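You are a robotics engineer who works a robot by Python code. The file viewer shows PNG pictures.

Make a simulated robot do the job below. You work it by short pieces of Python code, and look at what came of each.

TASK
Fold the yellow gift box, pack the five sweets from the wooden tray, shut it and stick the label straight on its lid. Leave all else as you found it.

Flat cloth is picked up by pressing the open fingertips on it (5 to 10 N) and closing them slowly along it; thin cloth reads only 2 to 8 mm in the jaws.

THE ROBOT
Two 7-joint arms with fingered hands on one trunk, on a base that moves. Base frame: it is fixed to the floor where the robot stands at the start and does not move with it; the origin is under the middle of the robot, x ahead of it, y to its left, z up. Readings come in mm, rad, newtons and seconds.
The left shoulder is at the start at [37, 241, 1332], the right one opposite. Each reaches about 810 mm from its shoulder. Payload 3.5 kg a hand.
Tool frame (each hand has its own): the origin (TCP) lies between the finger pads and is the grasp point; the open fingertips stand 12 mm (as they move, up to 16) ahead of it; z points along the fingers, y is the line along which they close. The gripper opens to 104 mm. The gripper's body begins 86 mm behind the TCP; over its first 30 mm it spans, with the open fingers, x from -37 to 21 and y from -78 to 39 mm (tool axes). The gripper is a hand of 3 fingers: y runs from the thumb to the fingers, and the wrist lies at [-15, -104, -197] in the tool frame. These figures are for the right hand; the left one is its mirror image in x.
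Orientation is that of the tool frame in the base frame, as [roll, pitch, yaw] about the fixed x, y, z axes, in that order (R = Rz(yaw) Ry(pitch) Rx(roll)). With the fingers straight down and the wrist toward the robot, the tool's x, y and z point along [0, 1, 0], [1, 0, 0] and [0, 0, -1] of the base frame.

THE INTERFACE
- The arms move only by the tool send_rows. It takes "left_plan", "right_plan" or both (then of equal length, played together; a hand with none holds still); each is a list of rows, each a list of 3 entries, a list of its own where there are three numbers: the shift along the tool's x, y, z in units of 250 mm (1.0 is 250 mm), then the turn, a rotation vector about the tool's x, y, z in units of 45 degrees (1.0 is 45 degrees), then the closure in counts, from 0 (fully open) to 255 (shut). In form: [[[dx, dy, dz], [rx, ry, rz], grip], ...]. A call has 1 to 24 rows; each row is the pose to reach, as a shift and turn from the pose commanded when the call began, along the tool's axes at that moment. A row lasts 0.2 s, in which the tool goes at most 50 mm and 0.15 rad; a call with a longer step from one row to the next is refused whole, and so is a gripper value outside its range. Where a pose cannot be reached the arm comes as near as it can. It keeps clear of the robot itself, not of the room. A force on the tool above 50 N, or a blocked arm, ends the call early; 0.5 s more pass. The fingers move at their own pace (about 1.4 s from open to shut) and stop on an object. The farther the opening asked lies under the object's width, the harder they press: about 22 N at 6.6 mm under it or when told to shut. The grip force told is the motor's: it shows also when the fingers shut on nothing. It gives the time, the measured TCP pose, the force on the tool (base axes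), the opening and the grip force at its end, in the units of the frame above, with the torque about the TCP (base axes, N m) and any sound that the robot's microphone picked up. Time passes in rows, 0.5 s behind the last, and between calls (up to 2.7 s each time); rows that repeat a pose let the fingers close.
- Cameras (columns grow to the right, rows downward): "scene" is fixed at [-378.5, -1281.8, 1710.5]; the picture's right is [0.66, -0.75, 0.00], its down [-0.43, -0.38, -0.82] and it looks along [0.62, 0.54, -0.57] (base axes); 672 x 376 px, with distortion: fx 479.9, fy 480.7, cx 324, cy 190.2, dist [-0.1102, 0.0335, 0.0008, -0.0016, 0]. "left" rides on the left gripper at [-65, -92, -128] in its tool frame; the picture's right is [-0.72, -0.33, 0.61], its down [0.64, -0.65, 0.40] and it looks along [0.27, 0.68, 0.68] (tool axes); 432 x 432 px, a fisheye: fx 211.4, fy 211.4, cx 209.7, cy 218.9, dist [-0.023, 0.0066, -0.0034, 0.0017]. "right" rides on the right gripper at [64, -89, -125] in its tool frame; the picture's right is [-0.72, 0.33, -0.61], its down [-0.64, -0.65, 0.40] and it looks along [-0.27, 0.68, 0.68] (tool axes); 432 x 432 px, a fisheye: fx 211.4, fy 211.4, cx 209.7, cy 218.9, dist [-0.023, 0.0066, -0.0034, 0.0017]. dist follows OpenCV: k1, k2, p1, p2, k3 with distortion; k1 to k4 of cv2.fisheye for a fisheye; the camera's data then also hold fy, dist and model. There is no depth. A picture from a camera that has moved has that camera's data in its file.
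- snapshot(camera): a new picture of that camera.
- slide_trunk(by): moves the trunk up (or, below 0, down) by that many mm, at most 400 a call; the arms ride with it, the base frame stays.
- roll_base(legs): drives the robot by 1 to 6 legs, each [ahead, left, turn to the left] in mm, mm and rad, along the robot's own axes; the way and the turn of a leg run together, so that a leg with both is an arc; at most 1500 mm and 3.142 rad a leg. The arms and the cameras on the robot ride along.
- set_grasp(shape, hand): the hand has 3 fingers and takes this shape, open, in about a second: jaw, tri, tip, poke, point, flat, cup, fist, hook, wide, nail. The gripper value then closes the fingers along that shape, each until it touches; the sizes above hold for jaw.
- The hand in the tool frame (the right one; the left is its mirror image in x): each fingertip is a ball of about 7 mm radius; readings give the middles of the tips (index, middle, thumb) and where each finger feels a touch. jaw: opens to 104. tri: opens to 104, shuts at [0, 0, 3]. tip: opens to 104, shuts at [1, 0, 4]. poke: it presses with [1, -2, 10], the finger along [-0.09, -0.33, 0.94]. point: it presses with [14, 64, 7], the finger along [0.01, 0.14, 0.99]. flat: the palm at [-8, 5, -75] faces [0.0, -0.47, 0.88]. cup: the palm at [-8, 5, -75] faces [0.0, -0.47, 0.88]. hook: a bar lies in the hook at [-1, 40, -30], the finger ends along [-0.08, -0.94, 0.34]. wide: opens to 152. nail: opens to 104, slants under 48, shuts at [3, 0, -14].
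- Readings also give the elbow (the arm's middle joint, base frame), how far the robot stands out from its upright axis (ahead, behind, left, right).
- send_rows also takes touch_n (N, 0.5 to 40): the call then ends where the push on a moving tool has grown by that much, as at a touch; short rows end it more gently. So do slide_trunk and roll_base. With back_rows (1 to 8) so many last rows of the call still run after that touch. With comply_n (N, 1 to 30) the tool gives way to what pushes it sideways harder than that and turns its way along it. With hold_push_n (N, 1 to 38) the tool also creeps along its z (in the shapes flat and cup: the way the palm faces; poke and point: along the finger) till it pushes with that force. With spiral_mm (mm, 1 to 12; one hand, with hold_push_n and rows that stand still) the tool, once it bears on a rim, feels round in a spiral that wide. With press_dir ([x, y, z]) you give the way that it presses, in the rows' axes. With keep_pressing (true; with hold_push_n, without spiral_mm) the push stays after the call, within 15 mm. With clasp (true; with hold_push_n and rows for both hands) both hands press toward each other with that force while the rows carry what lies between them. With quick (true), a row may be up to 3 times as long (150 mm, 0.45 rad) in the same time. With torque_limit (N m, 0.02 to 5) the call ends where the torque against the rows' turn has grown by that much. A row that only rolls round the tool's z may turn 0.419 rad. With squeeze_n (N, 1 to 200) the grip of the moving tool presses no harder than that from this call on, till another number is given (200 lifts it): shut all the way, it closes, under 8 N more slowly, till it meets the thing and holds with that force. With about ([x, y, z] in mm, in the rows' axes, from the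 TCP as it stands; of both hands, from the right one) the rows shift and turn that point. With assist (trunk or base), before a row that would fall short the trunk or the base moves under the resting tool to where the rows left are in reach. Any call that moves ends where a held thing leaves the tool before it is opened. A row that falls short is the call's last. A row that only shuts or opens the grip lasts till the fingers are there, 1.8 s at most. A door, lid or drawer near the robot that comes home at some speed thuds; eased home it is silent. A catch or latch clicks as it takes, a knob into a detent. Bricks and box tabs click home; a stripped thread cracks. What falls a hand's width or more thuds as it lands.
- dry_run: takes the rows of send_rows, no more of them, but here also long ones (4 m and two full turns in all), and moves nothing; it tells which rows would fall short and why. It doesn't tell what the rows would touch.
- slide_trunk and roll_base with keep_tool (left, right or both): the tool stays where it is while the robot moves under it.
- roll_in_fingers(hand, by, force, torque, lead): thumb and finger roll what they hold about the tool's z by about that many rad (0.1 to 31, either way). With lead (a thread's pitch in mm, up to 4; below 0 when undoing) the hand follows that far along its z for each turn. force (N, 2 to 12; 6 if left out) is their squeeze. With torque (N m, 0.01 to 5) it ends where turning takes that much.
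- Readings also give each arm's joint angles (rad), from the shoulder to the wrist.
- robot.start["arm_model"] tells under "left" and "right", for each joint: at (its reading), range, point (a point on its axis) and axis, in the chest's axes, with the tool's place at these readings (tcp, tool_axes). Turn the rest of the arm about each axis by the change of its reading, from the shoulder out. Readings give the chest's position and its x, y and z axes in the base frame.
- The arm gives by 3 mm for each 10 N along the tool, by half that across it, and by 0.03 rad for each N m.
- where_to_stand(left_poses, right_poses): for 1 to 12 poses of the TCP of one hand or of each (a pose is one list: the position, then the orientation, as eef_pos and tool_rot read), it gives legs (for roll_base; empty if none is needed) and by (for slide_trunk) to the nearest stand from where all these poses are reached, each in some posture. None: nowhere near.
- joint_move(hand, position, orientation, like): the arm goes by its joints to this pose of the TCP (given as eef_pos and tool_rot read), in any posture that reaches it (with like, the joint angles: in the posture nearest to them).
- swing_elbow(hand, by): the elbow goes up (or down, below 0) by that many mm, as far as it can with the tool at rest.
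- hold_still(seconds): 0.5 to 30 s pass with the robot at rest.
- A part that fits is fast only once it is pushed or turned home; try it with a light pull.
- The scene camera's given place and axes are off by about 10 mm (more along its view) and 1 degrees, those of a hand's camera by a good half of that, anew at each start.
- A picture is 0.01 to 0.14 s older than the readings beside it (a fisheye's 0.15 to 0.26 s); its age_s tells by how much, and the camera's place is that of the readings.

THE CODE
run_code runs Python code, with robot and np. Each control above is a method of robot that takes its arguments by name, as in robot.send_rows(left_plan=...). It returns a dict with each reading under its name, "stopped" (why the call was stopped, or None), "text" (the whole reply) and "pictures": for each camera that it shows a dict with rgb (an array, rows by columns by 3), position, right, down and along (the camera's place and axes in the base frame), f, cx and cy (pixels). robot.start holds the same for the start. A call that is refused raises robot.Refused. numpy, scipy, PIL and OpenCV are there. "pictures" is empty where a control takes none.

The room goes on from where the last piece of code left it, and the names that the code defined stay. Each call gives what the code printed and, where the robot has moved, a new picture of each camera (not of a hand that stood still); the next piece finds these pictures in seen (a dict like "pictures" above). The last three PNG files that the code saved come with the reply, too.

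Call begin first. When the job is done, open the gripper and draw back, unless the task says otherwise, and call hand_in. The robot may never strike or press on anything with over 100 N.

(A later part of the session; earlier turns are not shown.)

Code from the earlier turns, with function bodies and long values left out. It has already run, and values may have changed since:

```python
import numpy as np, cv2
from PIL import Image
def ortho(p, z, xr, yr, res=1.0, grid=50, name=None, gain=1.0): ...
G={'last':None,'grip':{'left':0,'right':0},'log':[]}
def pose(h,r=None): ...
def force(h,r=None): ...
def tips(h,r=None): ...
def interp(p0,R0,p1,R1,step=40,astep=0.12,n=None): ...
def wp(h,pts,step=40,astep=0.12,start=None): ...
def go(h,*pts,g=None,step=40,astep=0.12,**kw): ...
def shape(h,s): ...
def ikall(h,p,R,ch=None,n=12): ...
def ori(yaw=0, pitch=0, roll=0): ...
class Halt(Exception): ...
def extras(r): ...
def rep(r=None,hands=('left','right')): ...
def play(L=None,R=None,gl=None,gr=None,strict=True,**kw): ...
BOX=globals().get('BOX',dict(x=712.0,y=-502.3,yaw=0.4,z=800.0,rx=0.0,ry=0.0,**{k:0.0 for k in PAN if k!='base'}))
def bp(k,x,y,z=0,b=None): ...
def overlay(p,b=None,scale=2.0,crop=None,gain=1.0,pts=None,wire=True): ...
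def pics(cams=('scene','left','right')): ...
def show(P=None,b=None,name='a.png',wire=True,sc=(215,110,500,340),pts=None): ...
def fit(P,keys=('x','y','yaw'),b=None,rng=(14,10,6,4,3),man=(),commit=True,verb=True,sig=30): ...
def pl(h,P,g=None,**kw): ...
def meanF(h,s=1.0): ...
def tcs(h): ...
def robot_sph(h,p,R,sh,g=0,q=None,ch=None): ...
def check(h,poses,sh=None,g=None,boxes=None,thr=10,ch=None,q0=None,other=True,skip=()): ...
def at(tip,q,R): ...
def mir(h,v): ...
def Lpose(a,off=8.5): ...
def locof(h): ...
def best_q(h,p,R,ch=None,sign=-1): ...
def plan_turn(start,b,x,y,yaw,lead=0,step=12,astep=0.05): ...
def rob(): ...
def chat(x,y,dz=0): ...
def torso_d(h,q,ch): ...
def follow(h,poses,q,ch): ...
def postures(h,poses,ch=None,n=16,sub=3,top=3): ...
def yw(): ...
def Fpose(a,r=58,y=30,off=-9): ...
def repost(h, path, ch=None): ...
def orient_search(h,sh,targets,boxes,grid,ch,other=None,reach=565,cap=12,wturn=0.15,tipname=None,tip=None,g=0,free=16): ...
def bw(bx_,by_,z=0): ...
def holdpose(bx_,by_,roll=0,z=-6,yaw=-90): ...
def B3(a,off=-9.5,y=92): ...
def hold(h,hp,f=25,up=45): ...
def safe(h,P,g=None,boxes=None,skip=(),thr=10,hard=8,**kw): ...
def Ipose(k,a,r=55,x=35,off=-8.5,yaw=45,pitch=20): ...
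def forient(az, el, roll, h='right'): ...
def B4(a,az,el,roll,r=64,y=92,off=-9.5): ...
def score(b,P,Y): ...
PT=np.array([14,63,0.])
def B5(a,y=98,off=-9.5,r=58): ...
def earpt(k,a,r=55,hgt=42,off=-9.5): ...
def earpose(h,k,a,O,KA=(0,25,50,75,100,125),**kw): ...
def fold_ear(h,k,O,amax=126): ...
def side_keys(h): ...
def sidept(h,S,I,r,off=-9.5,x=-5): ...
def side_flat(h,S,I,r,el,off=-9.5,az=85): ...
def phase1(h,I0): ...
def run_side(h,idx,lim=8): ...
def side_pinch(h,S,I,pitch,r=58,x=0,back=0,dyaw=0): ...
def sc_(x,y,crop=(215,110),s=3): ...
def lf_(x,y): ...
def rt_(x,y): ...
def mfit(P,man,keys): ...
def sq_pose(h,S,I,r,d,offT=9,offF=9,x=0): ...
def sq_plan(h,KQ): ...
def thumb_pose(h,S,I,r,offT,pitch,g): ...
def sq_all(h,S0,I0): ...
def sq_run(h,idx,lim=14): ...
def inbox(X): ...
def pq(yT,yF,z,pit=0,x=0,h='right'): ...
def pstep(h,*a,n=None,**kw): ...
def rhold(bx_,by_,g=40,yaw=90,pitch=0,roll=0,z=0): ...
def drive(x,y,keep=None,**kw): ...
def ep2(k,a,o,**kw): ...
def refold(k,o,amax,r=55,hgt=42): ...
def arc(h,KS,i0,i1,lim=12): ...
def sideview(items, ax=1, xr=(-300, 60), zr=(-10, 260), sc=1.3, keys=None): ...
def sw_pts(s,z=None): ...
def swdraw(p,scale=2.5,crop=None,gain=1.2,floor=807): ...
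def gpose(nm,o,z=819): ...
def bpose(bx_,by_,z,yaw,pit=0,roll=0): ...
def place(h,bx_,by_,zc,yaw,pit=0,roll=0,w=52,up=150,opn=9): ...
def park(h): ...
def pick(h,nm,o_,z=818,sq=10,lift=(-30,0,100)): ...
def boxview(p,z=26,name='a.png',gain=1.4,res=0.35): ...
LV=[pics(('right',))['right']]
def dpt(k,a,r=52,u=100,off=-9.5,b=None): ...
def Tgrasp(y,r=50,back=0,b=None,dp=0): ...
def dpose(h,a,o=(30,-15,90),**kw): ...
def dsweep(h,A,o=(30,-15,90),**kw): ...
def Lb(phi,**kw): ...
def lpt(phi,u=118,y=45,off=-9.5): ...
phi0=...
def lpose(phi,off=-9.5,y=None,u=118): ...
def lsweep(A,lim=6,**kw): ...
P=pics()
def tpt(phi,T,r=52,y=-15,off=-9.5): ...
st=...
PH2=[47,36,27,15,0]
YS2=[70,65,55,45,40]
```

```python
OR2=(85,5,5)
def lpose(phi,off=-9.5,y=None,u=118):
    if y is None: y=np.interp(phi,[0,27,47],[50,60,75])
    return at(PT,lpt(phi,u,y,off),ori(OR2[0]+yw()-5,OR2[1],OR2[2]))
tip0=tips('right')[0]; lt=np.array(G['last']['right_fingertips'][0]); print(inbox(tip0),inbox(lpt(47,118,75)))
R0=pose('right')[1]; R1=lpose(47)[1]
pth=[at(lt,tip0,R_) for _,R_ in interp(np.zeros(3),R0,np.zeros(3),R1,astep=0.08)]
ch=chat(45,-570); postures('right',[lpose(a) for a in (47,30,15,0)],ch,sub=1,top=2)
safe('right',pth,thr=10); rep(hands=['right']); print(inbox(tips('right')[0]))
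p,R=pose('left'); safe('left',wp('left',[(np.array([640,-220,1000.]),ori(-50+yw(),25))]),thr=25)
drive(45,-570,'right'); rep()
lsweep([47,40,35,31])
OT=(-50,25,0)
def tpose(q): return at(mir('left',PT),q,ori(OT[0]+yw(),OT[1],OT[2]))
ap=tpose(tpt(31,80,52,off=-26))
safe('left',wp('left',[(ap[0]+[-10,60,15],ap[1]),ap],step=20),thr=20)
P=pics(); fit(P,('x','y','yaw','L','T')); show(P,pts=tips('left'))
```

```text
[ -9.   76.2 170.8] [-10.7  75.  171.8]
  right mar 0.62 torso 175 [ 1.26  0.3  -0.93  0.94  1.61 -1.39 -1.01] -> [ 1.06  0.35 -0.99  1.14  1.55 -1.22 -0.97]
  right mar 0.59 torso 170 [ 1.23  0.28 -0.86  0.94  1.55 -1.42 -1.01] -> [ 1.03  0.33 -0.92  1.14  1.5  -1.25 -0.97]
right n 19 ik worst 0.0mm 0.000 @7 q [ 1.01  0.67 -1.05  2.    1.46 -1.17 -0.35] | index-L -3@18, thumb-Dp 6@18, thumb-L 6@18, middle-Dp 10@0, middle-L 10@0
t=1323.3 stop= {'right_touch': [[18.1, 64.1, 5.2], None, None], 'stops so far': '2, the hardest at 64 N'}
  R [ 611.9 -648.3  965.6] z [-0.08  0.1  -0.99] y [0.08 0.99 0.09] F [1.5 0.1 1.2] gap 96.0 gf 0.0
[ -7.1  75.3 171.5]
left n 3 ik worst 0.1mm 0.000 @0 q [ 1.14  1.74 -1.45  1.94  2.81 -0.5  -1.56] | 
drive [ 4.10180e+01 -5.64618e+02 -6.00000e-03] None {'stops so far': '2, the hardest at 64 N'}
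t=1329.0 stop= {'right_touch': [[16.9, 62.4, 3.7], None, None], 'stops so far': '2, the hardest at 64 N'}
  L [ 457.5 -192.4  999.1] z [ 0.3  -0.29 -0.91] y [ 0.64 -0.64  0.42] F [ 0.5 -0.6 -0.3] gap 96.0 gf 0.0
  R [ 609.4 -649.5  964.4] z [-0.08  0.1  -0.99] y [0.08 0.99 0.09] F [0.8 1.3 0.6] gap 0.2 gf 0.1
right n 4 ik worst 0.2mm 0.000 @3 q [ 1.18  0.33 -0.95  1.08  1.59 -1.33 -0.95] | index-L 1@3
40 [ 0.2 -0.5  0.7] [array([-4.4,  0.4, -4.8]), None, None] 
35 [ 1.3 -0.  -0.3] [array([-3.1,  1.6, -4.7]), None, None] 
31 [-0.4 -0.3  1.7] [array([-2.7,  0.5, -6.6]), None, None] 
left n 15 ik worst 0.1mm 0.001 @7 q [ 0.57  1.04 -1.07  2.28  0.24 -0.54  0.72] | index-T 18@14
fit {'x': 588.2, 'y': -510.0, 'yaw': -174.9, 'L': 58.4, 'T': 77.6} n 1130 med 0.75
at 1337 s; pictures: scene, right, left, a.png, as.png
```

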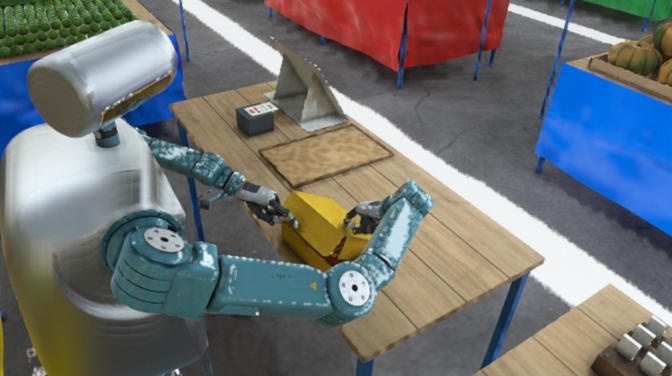

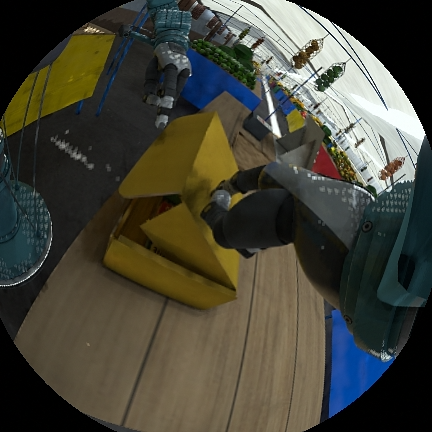

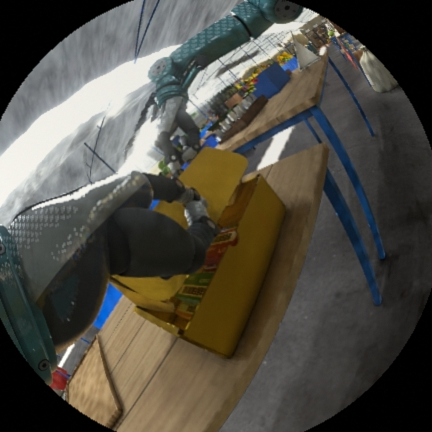

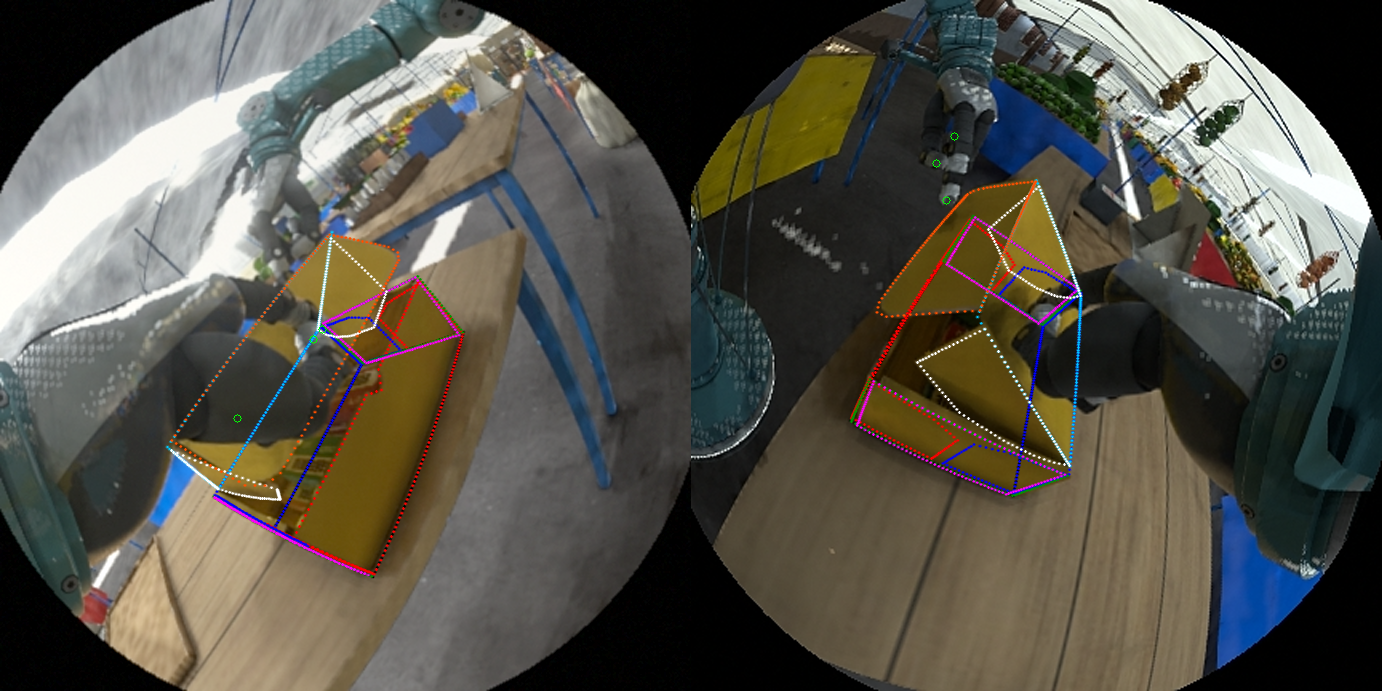

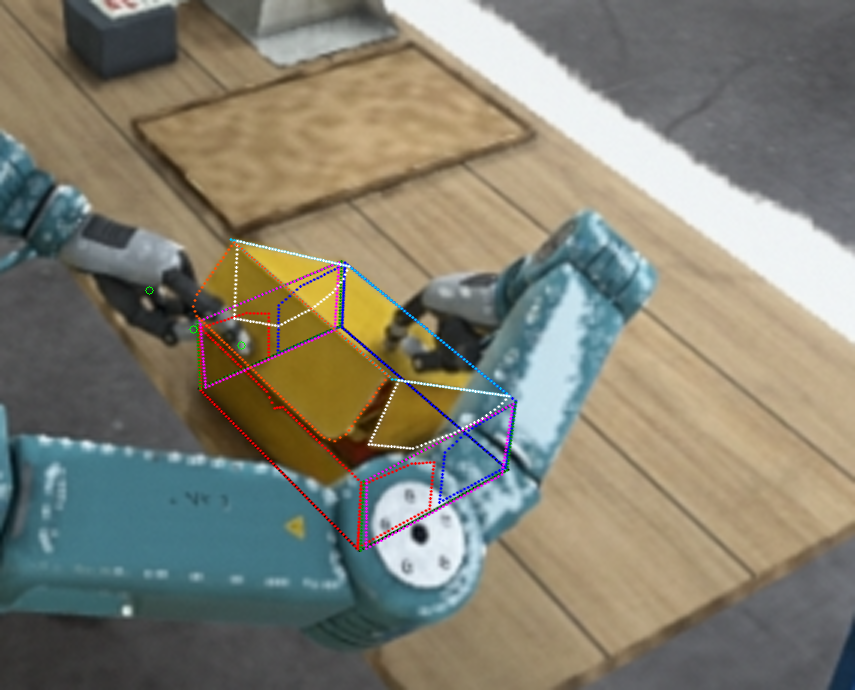

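```python
for T in (78,88,97,105):
    r=pl('left',wp('left',[tpose(tpt(32,T,52))],step=5),touch_n=6); print(T,np.round(force('left'),1),tcs('left'),np.round(force('right'),1),inbox(tips('left')[0]),r['stopped'])
BOX['T']=104
P=pics(); fit(P,('x','y','yaw','L','T')); show(P,pts=tips('left'),sc=None)
print('tip',inbox(bp('T',-392,0,-1.5)))
```

```text
78 [-1.1 -0.3 -0.3] [None, None, None] [0.9 0.3 1.4] [ 93.  -17.8 133.3] None
88 [-1.2  1.   1.3] [array([ 7.1, -4.2, -0.5]), None, None] [-0.5  0.3 -0.4] [ 86.5 -14.3 123.6] None
97 [-1.9 -0.6  1.3] [array([ 8.9, -2.6, -1. ]), None, None] [0.1 0.3 0.9] [ 82.9 -12.5 122.4] None
105 [-1.5 -1.9  1.4] [array([ 7.7, -3.4, -2.7]), None, None] [-1.  -0.1  0.1] [ 77.  -16.6 114.6] None
fit {'x': 587.4, 'y': -509.6, 'yaw': -173.6, 'L': 59.8, 'T': 107.2} n 1096 med 0.93
tip [70.4 -0.  92.7]
at 1341 s; pictures: scene, right, left, a.png
```

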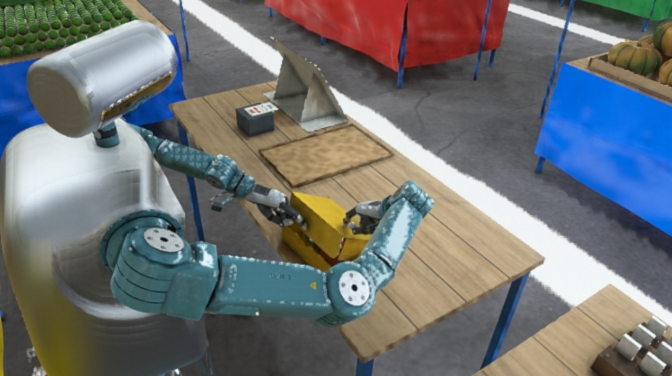

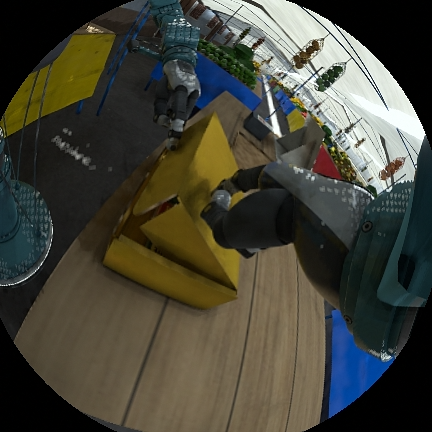

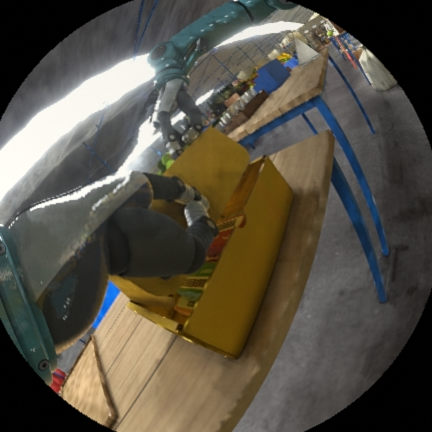

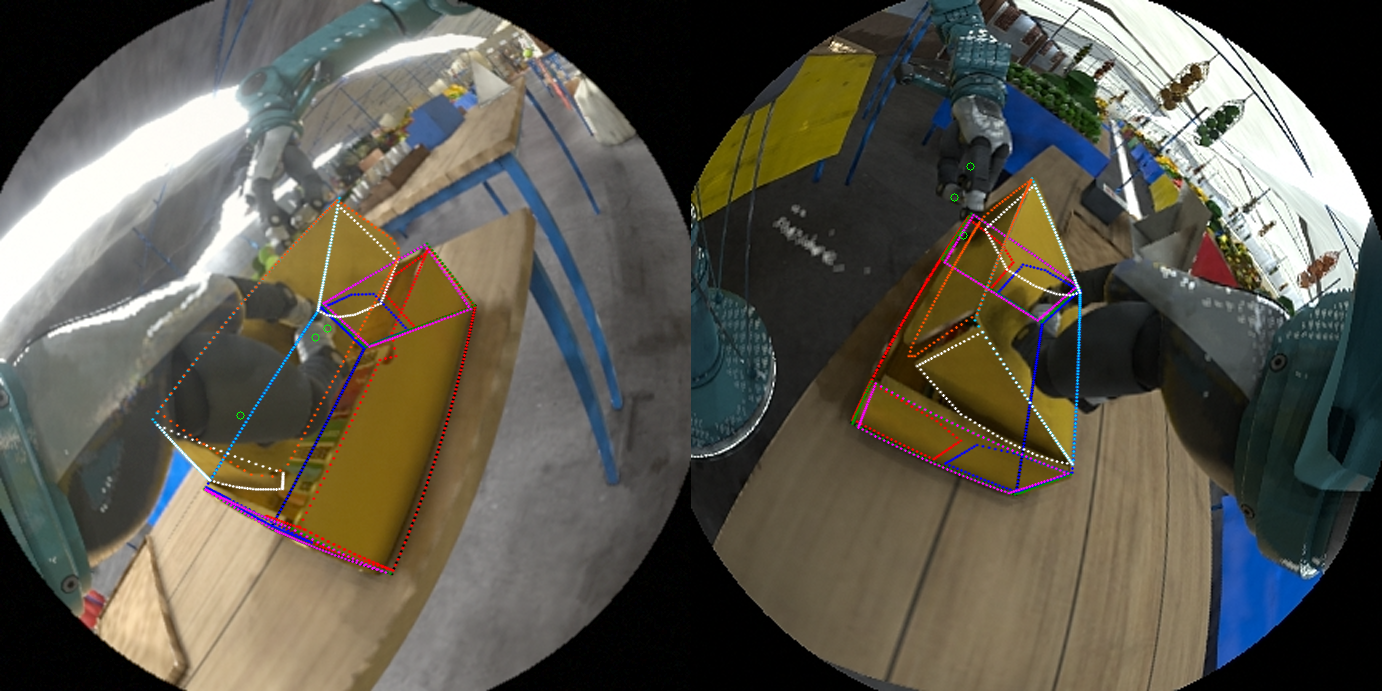

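```python
BOX.update(x=588.2,yaw=-174.8,y=-510)
for ph,r_ in ((28,52),(25,51),(22,43),(19,35)):
    Lp=interp(*pose('left'),*tpose(tpt(ph+1,105,r_)),n=3); Rp=interp(*pose('right'),*lpose(ph),n=3)
    r=play(L=Lp,R=Rp,touch_n=5); print(ph,np.round(force('left'),1),np.round(force('right'),1),inbox(tips('left')[0]),inbox(tips('right')[0]),r['stopped'])
    if r['stopped']: break
BOX.update(Lb(20,T=104))
P=pics(); fit(P,('L','T')); show(P,pts=tips('left'),wire=False)
```

```text
28 [-2.5  0.3  1.4] [0.8 0.6 0.1] [ 74.5 -17.9 108. ] [ 15.4  62.4 143.9] None
25 [-2.9  1.   0.9] [0.5 0.7 0.5] [ 76.9 -15.   99.1] [ 19.2  57.4 138.2] None
22 [-1.6 -0.6 -0.4] [0.4 0.4 2.6] [ 78.5 -15.6  97. ] [ 19.6  59.2 132.5] None
19 [-3.2 -0.8 -1.2] [ 2.6 -0.8  2.6] [ 78.2 -17.2  99.9] [ 22.8  57.9 127.2] None
fit {'L': 70.6, 'T': 106.3} n 1003 med 0.97
at 1345 s; pictures: scene, right, left, a.png, as.png
```

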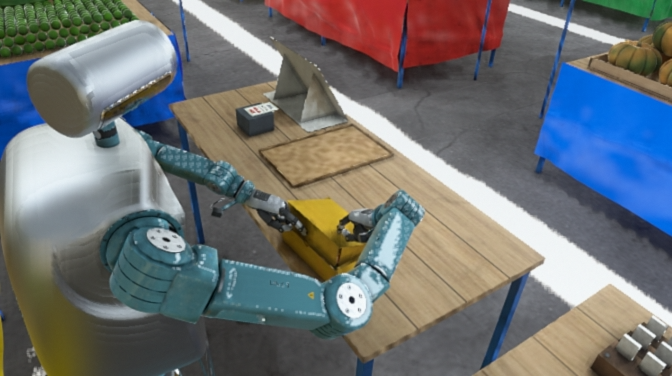

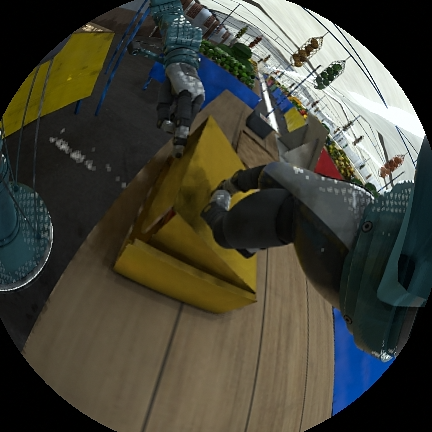

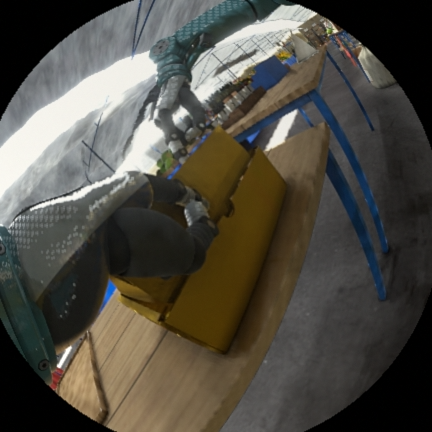

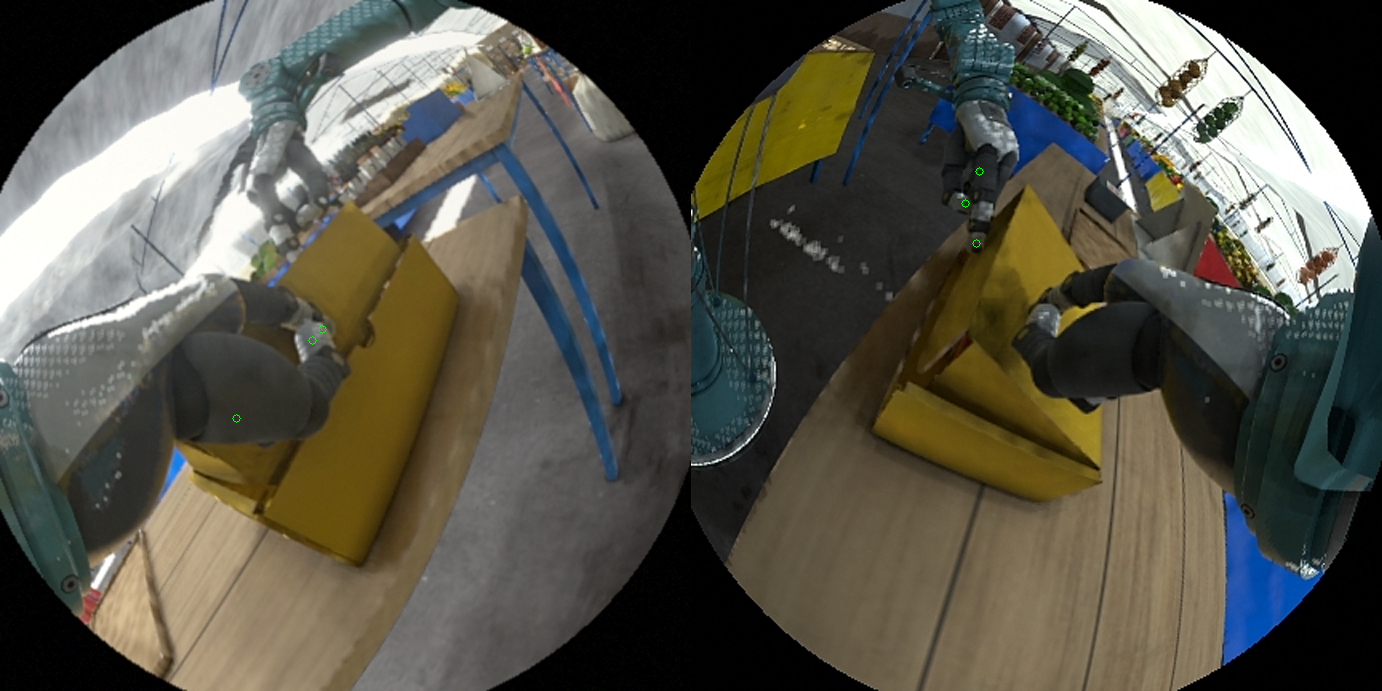

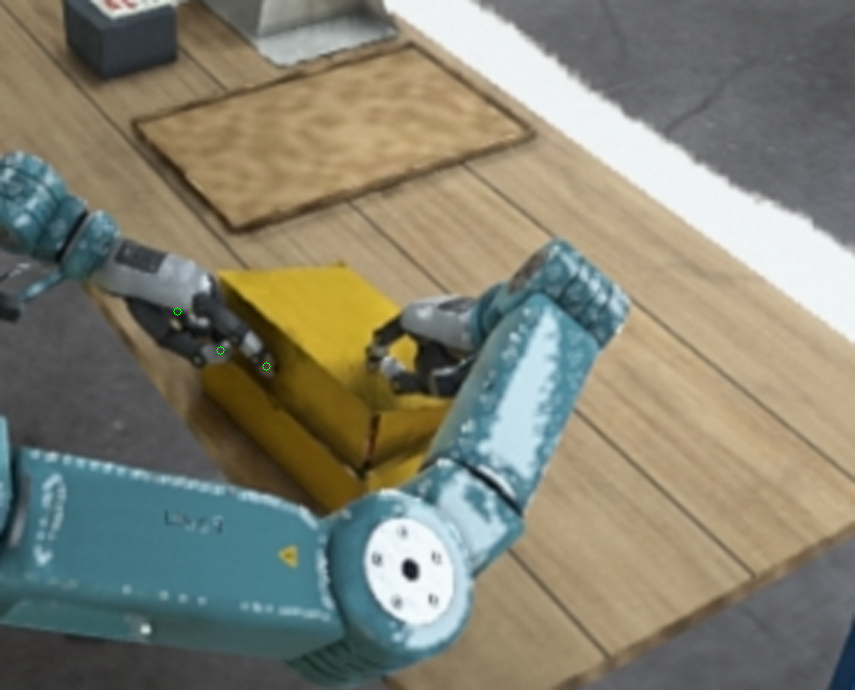

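```python
p,R=pose('left'); go('left',p+[-15,0,3],step=4); go('left',p+[-45,50,30],step=20)
try: lsweep([19,15,11,7,4,2,0],lim=7)
except Halt as e: print(e)
print(inbox(tips('right')[0])); rep()
P=pics(); fit(P,('L',)); show(P,wire=False)
```

```text
right n 7 ik worst 0.1mm 0.000 @1 q [ 1.05  0.34 -0.97  1.15  1.53 -1.23 -0.96] | index-L 1@6
15 [ 0.5 -0.9  2.5] [array([-1.1,  1.1, -5.3]), None, None] 
11 [ 0.1 -0.2  2.8] [array([-0.3, -0.1, -4.2]), None, None] 
7 [ 0.9 -0.9  2.4] [array([-1.7,  1.2, -5.8]), None, None] 
4 [-0.6  0.   0.7] [array([-0.9,  0.8, -6. ]), None, None] 
2 [0.  0.9 1.5] [array([-1. ,  0.5, -5.9]), None, None] 
0 [ 0.4 -0.2  1.4] [array([ 0.6, -0.6, -5.9]), None, None] 
[35.  50.5 87.1]
t=1353.6 stop= {'right_touch': [[13.0, 60.9, 5.8], None, None], 'stops so far': '2, the hardest at 64 N'}
  L [ 432.2 -400.   904.3] z [ 0.3  -0.3  -0.91] y [ 0.65 -0.64  0.42] F [-0.2 -0.1  0. ] gap 0.0 gf 0.1
  R [ 567.  -626.   882.6] z [-0.08  0.09 -0.99] y [0.08 0.99 0.09] F [ 0.4 -0.2  1.4] gap 96.0 gf 0.1
fit {'L': 89.0} n 1156 med 0.8
at 1354 s; pictures: scene, right, left, a.png, as.png
```

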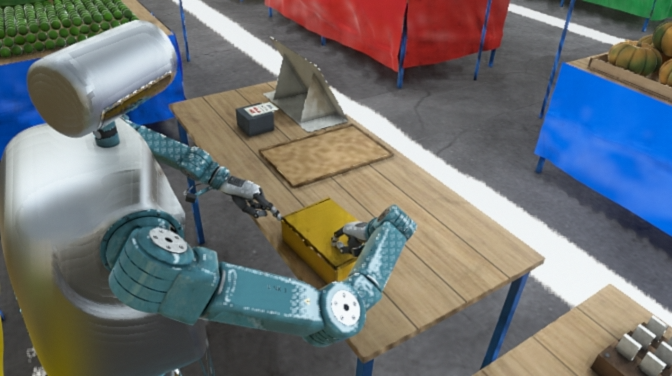

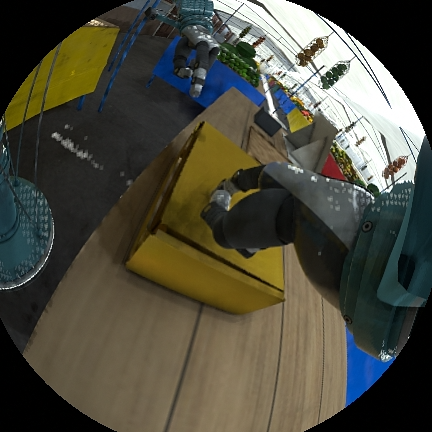

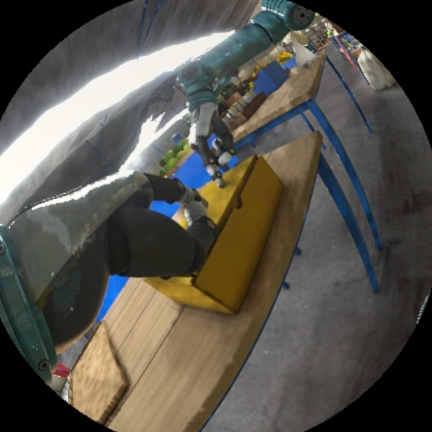

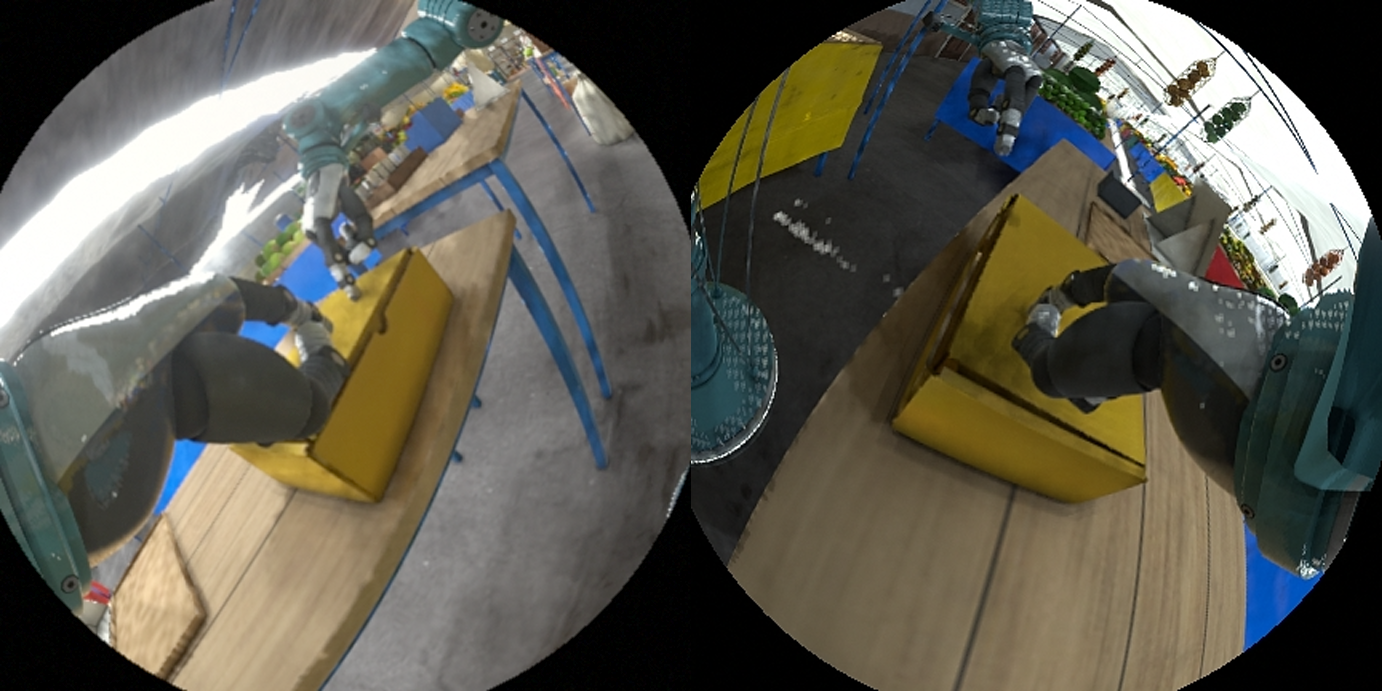

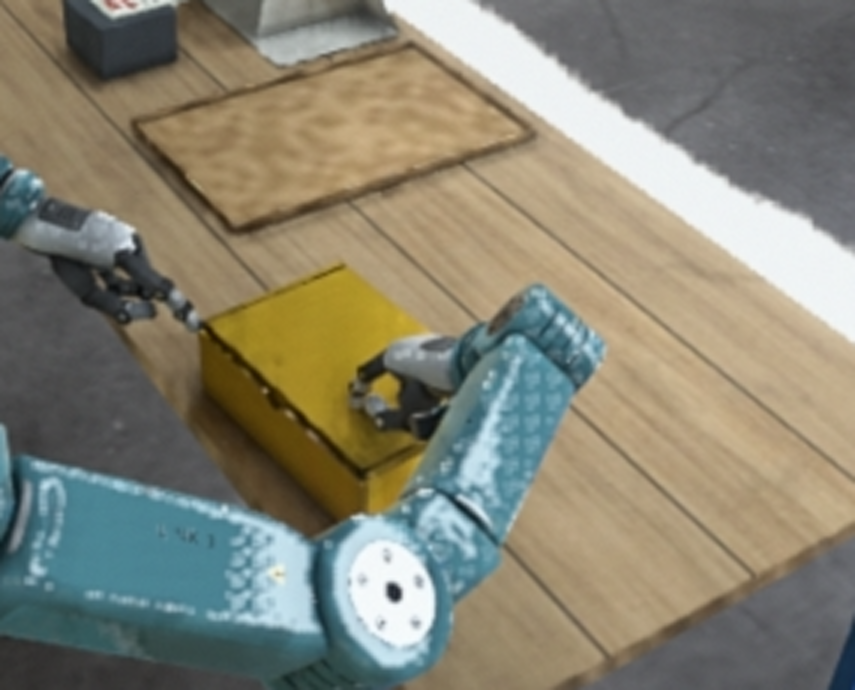

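```python
p,R=pose('right')
for dz in (1.5,3,4.5,6):
    r=pl('right',[(p-[0,0,dz],R)]*3); print(dz,inbox(tips('right')[0]),np.round(meanF('right'),1),tcs('right')[0],extras(G['last']).get('heard'))
    if np.linalg.norm(force('right'))>6: break
P=pics(); Image.fromarray(np.hstack([overlay(P['left'],None,3.5,(130,130,310,330),1.4,None,False),overlay(P['right'],None,3.5,(110,110,310,310),1.3,None,False)])).save('a.png')
```

```text
1.5 [33.8 51.3 86.6] [-0.2 -0.1  1.2] [-0.3  0.2 -5.7] None
3 [33.5 50.9 83.7] [ 0.4 -0.3  1. ] [-0.3 -0.3 -7. ] None
4.5 [34.5 48.4 82.5] [ 0.3 -0.3  1.1] [ 0.1 -0.4 -6.3] None
6 [33.6 50.  81.7] [-0.4  0.7  1.2] [-0.1  0.2 -5.9] None
at 1361 s; pictures: scene, right, a.png
```

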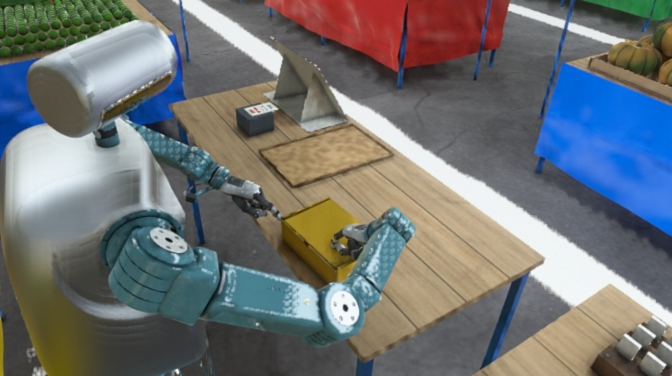

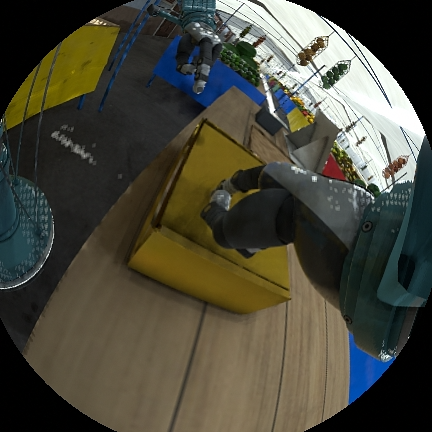

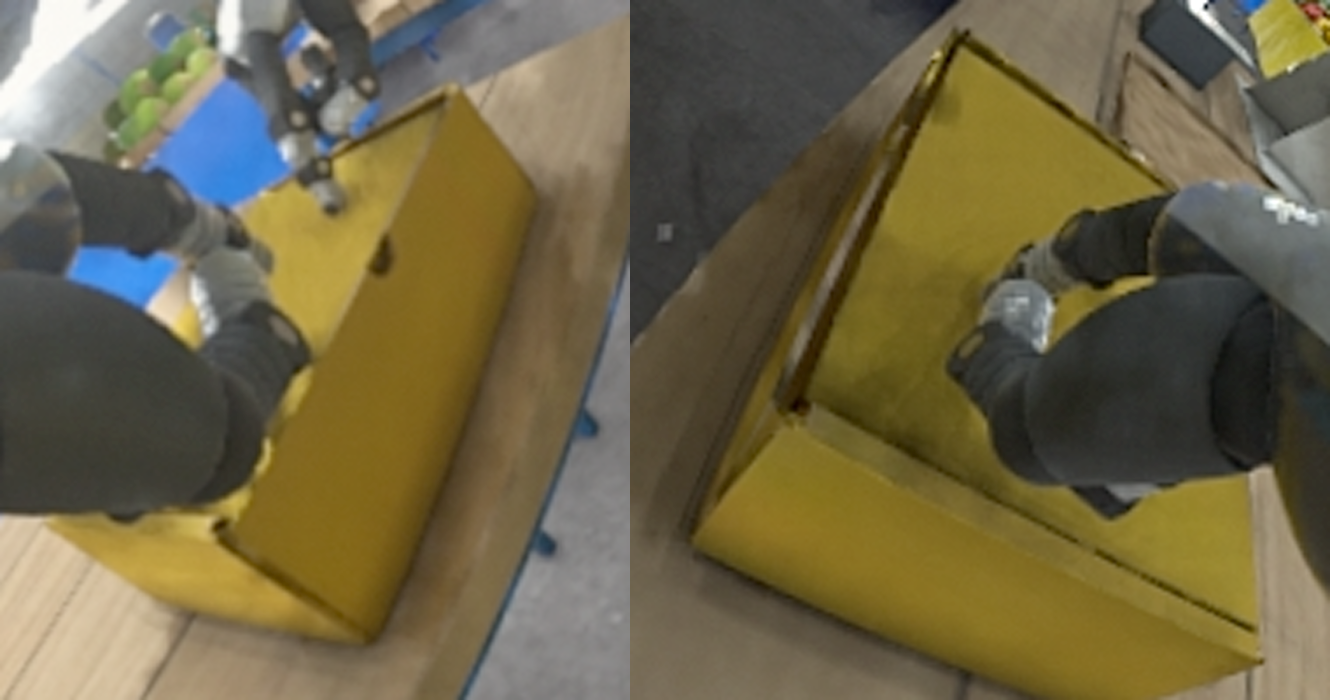

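```python
for dz in (-3,0,3,6,10,16):
    r=pl('right',[(p+[0,0,dz],R)]*3); print(dz,inbox(tips('right')[0]),np.round(meanF('right'),1),tcs('right')[0],r.get('heard'))
P=pics(); fit(P,('L',)); Image.fromarray(np.hstack([overlay(P['left'],None,3.5,(130,130,310,330),1.4,None,False),overlay(P['right'],None,3.5,(110,110,310,310),1.3,None,False)])).save('a.png')
```

```text
-3 [36.2 49.4 83.2] [-0.3 -0.  -0.1] None None
0 [32.7 51.3 86.7] [-0.   0.  -0.1] None None
3 [35.3 48.9 88.3] [ 0.  -0.3 -0. ] None None
6 [34.6 50.2 93.9] [0.1 0.2 0.2] None None
10 [34.6 50.7 97.2] [ 0.2 -0.2 -0.3] None None
16 [ 34.9  50.8 103.5] [-0.2 -0.   0.1] None None
fit {'L': 90.3} n 1068 med 0.92
at 1371 s; pictures: scene, right, a.png
```

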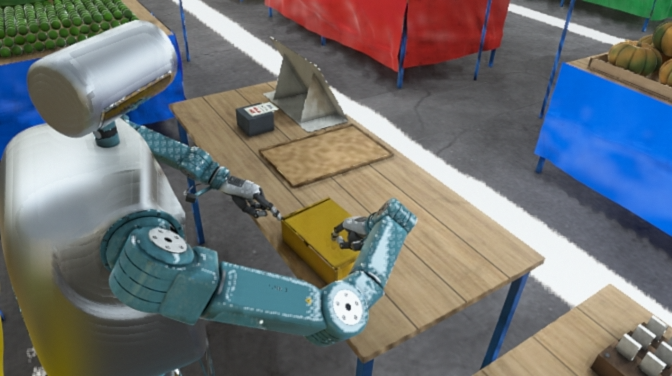

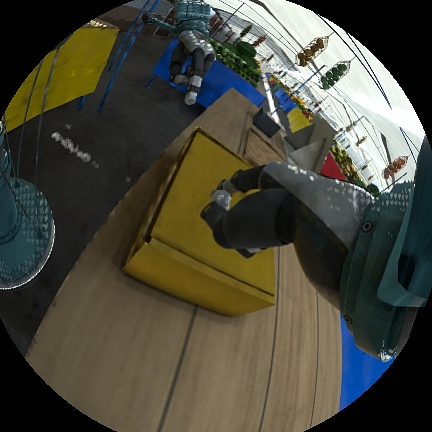

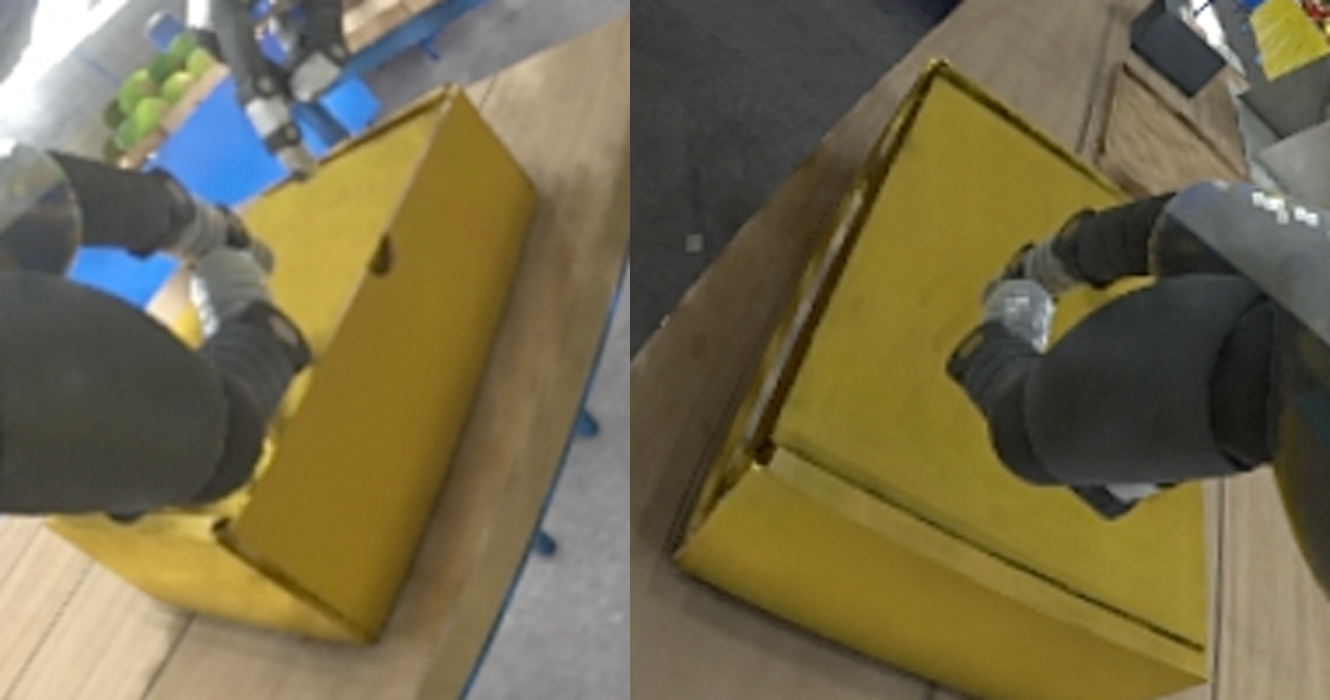

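```python
BOX.update(L=92.5,T=88,Dp=100,Dm=102)
p,R=pose('right'); safe('right',wp('right',[p+[0,0,60],(np.array([470,-800,1050.]),ori(70,5))],step=35),thr=20)
safe('left',wp('left',[(np.array([440,-280,1020.]),ori(-60,5))],step=35),thr=20)
shape('left','jaw'); shape('right','jaw')
P=pics(); fit(P,('x','y','yaw','L')); BOXC=dict(BOX); PC=P
drive(100,-200); drive(200,120)
safe('left',wp('left',[(np.array([740,250,1020.]),ori(-90,0))],step=35),g=0,thr=40)
P=pics(); LV+= [P['left'],P['right']]
Image.fromarray(np.hstack([ortho(p_,875,(620,860),(140,380),0.5,20,None,1.1) for p_ in LV])).save('a.png')
```

```text
right n 9 ik worst 0.0mm 0.000 @2 q [ 0.97  1.13 -0.69  2.02  1.74 -1.24 -0.5 ] | 
left n 5 ik worst 0.0mm 0.000 @4 q [ 0.96  1.5  -0.92  2.13  1.86 -0.89 -0.56] | 
fit {'x': 588.4, 'y': -509.8, 'yaw': -174.1, 'L': 88.1} n 1408 med 0.7
drive [ 1.04229e+02 -2.06244e+02 -3.00000e-03] None {'stops so far': '2, the hardest at 64 N'}
drive [1.93921e+02 1.20365e+02 7.00000e-03] None {'stops so far': '2, the hardest at 64 N'}
left n 7 ik worst 0.0mm 0.000 @6 q [ 1.36  0.51 -1.04  1.25  1.7  -1.43 -0.93] |
at 1386 s; pictures: scene, right, left, a.png
```

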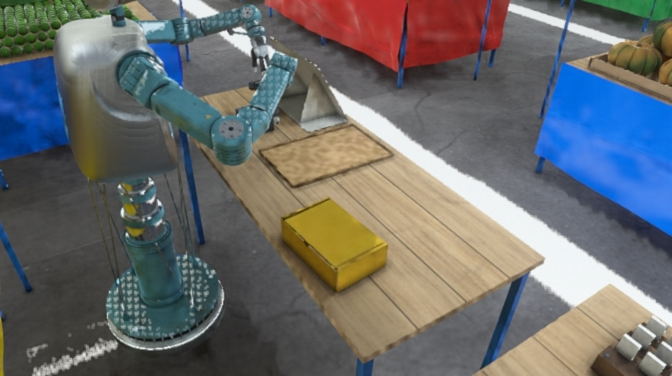

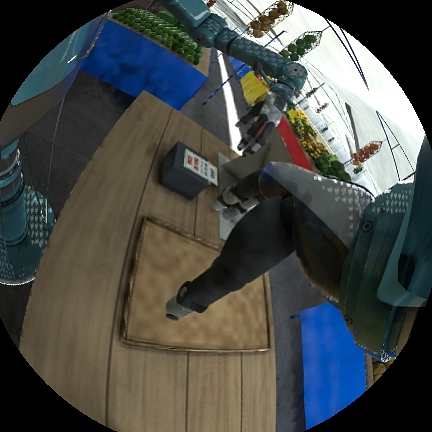

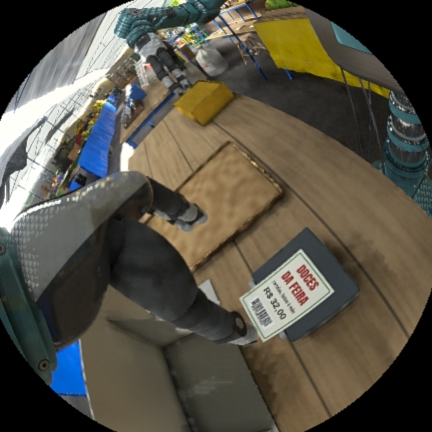

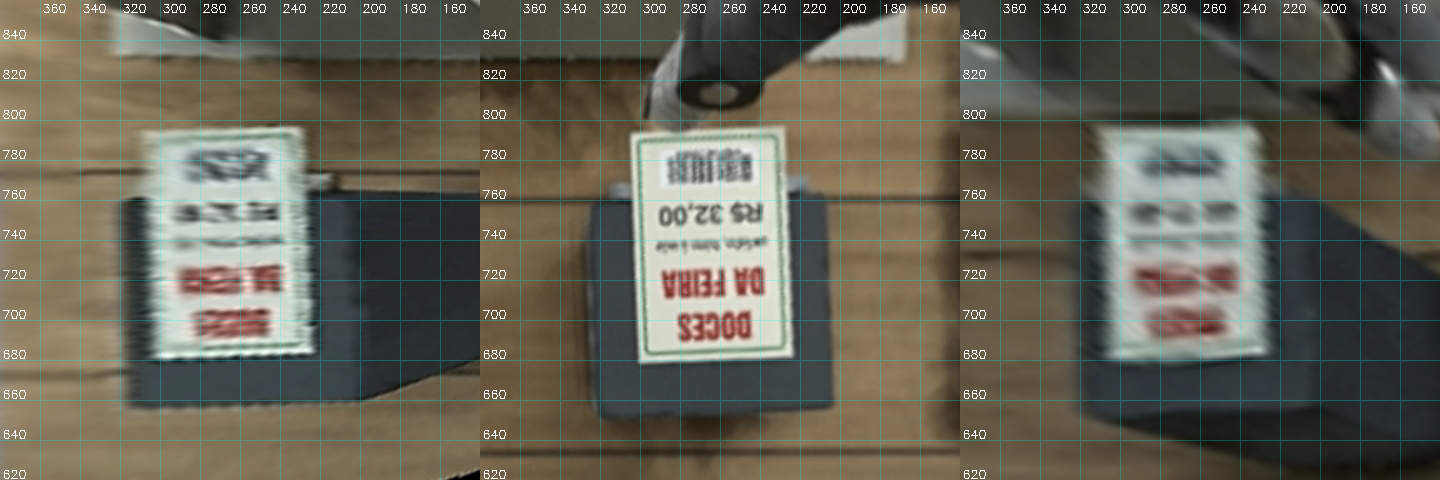

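```python
BOX.update(L=92,x=588.4,y=-510,yaw=-174.4)
def turnplan(b0,dth,dx,n):
    out=[]
    for t in np.linspace(0,1,n+1):
        b=dict(b0,yaw=b0['yaw']+dth*t,x=b0['x']+dx*min(1,t*2.2)); out.append(b)
    return out
def tpos(h,b,t,off=0,z=52):
    if h=='right': return at(PT,bp('base',92.5+off,98,z,b),ori(40+50*t,5))
    return at(mir('left',PT),bp('base',-92.5-off,-98,z,b),ori(-112+37*t,8,0))
TB=turnplan(dict(BOX),85,55,9); ch=chat(170,-510)
for h in ('right','left'):
    ps=[tpos(h,b,i/9) for i,b in enumerate(TB)]
    q=postures(h,ps,ch,sub=1,top=2)
    check(h,ps,sh='point',g=0,boxes=TB,ch=ch,q0=q,other=None,thr=14)
```

```text
right mar 0.06 torso 71 [ 0.25  1.11 -1.    2.46  0.21 -0.87  0.69] -> [ 1.22  0.26 -1.08  0.46  1.81 -1.29 -1.62]
  right mar 0.06 torso 71 [ 0.11  1.06 -0.83  2.46  0.26 -0.89  0.57] -> [ 1.21  0.26 -1.01  0.46  1.75 -1.31 -1.61]
right n 10 ik worst 0.1mm 0.000 @7 q [ 1.22  0.27 -1.09  0.46  1.82 -1.29 -1.62] | index-F 1@5, cam-torso 7@0, index-T 9@0, index-L 14@0
  left mar 0.27 torso 163 [ 1.27  0.2  -1.31  0.31  2.03 -1.53 -1.99] -> [ 0.8   1.04 -1.24  2.    1.43 -0.64 -0.62]
  left mar 0.27 torso 162 [ 1.25  0.19 -1.1   0.31  1.82 -1.56 -1.98] -> [ 0.63  1.   -1.03  2.    1.39 -0.75 -0.65]
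left n 10 ik worst 0.1mm 0.000 @9 q [ 0.8   1.04 -1.24  2.    1.44 -0.64 -0.62] | index-B 0@2, index-L 5@0, index-Dm 8@0, index-Bm 12@0
at 1386 s; pictures: none, as the robot has not moved
```

```python
def tpos(h,b,t,off=0,z=54):
    if h=='right': return at(PT,bp('base',92.5+off,98,z,b),ori(80,0,-6*t))
    return at(mir('left',PT),bp('base',-92.5-off,-100,z,b),ori(-100+15*t,0,0))
for x in (180,200):
  ch=chat(x,-500)
  for h in ('right','left'):
    ps=[tpos(h,b,i/9) for i,b in enumerate(TB)]
    q=postures(h,ps,ch,sub=1,top=1)
    check(h,ps,sh='point',g=0,boxes=TB,ch=ch,q0=q,other=None,thr=14)
```

```text
right mar 0.35 torso 175 [ 0.65  1.12 -1.06  2.16  1.32 -0.85 -0.56] -> [ 1.04  0.56 -1.02  1.18  1.52 -1.07 -1.08]
right n 10 ik worst 0.0mm 0.000 @4 q [ 1.04  0.56 -1.02  1.18  1.52 -1.07 -1.08] | index-F 0@0, middle-Ip 4@0, middle-Sp 4@0, middle-F 8@0, index-T 8@0, index-L 8@0, middle-Fp 9@0, index-Fp 11@0, index-Sp 12@0, index-Ip 13@0
  left mar 0.53 torso 189 [ 1.1   0.51 -1.12  1.11  1.7  -1.3  -1.37] -> [ 0.82  0.91 -1.14  1.98  1.38 -0.96 -0.64]
left n 10 ik worst 0.0mm 0.000 @9 q [ 0.82  0.91 -1.14  1.98  1.38 -0.96 -0.64] | index-B 0@5, index-L 2@0, index-Dm 6@0, thumb-B 8@0, thumb-Bm 8@0, thumb-Sm 9@0, index-Bm 11@0, thumb-Im 11@0, thumb-L 13@0, index-Sm 13@0, thumb-Dm 14@0
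  right mar 0.29 torso 160 [ 0.62  1.16 -1.08  2.23  1.27 -0.82 -0.52] -> [ 1.    0.62 -1.03  1.31  1.5  -1.05 -1.01]
right n 10 ik worst 0.0mm 0.000 @4 q [ 1.    0.62 -1.03  1.31  1.5  -1.05 -1.01] | index-F 0@0, middle-Ip 4@0, middle-Sp 4@0, middle-F 8@0, index-T 8@0, index-L 8@0, middle-Fp 9@0, index-Fp 11@0, index-Sp 12@0, index-Ip 13@0
  left mar 0.46 torso 176 [ 1.04  0.57 -1.08  1.25  1.66 -1.29 -1.3 ] -> [ 0.75  0.94 -1.1   2.06  1.33 -0.97 -0.6 ]
left n 10 ik worst 0.0mm 0.000 @9 q [ 0.75  0.94 -1.1   2.06  1.33 -0.97 -0.6 ] | index-B 0@5, index-L 2@0, index-Dm 6@0, thumb-B 8@0, thumb-Bm 8@0, thumb-Sm 9@0, index-Bm 11@0, thumb-Im 11@0, thumb-L 13@0, index-Sm 13@0, thumb-Dm 14@0
at 1386 s; pictures: none, as the robot has not moved
```

```python
def tpos(h,b,t,off=0,z=60):
    if h=='right': return at(PT,bp('base',92.5+off,98,z,b),ori(80,0,-6))
    return at(mir('left',PT),bp('base',-92.5-off,-100,z,b),ori(-100+15*t,0,-5*(1-t)))
print(np.round(tpos('left',BOX,0)[1][:,2],2),np.round(tpos('right',BOX,0)[1][:,2],2))
safe('left',wp('left',[(np.array([660,380,1020.]),ori(-95,0))],step=35),thr=40)
drive(150,-150); drive(185,-500)
shape('left','point'); shape('right','point')
a=tpos('right',BOX,0,14); b=tpos('left',BOX,0,14)
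safe('right',wp('right',[(a[0]+[0,0,70],a[1])],step=30),thr=20)
safe('left',wp('left',[(b[0]+[0,0,70],b[1])],step=30),thr=20)
P=pics(); fit(P,('x','y','yaw')); show(P,sc=None,pts=np.vstack([tips('left'),tips('right')]))
```

```text
[-0.09  0.02 -1.  ] [ 0.1  -0.02 -0.99]
left n 5 ik worst 0.0mm 0.000 @0 q [ 1.22  0.94 -0.95  1.58  1.88 -1.51 -1.09] | 
drive [ 1.51191e+02 -1.51629e+02 -2.00000e-03] None {'stops so far': '2, the hardest at 64 N'}
drive [ 1.85262e+02 -4.92290e+02  2.00000e-03] None {'stops so far': '2, the hardest at 64 N'}
right n 6 ik worst 0.0mm 0.000 @5 q [ 0.56  1.24 -0.8   2.44  1.28 -0.95 -0.41] | 
left n 5 ik worst 0.0mm 0.000 @4 q [ 1.25  0.48 -1.1   1.07  1.76 -1.48 -1.25] | 
fit {'x': 589.0, 'y': -511.6, 'yaw': -174.5} n 954 med 0.78
at 1401 s; pictures: scene, right, left, a.png
```

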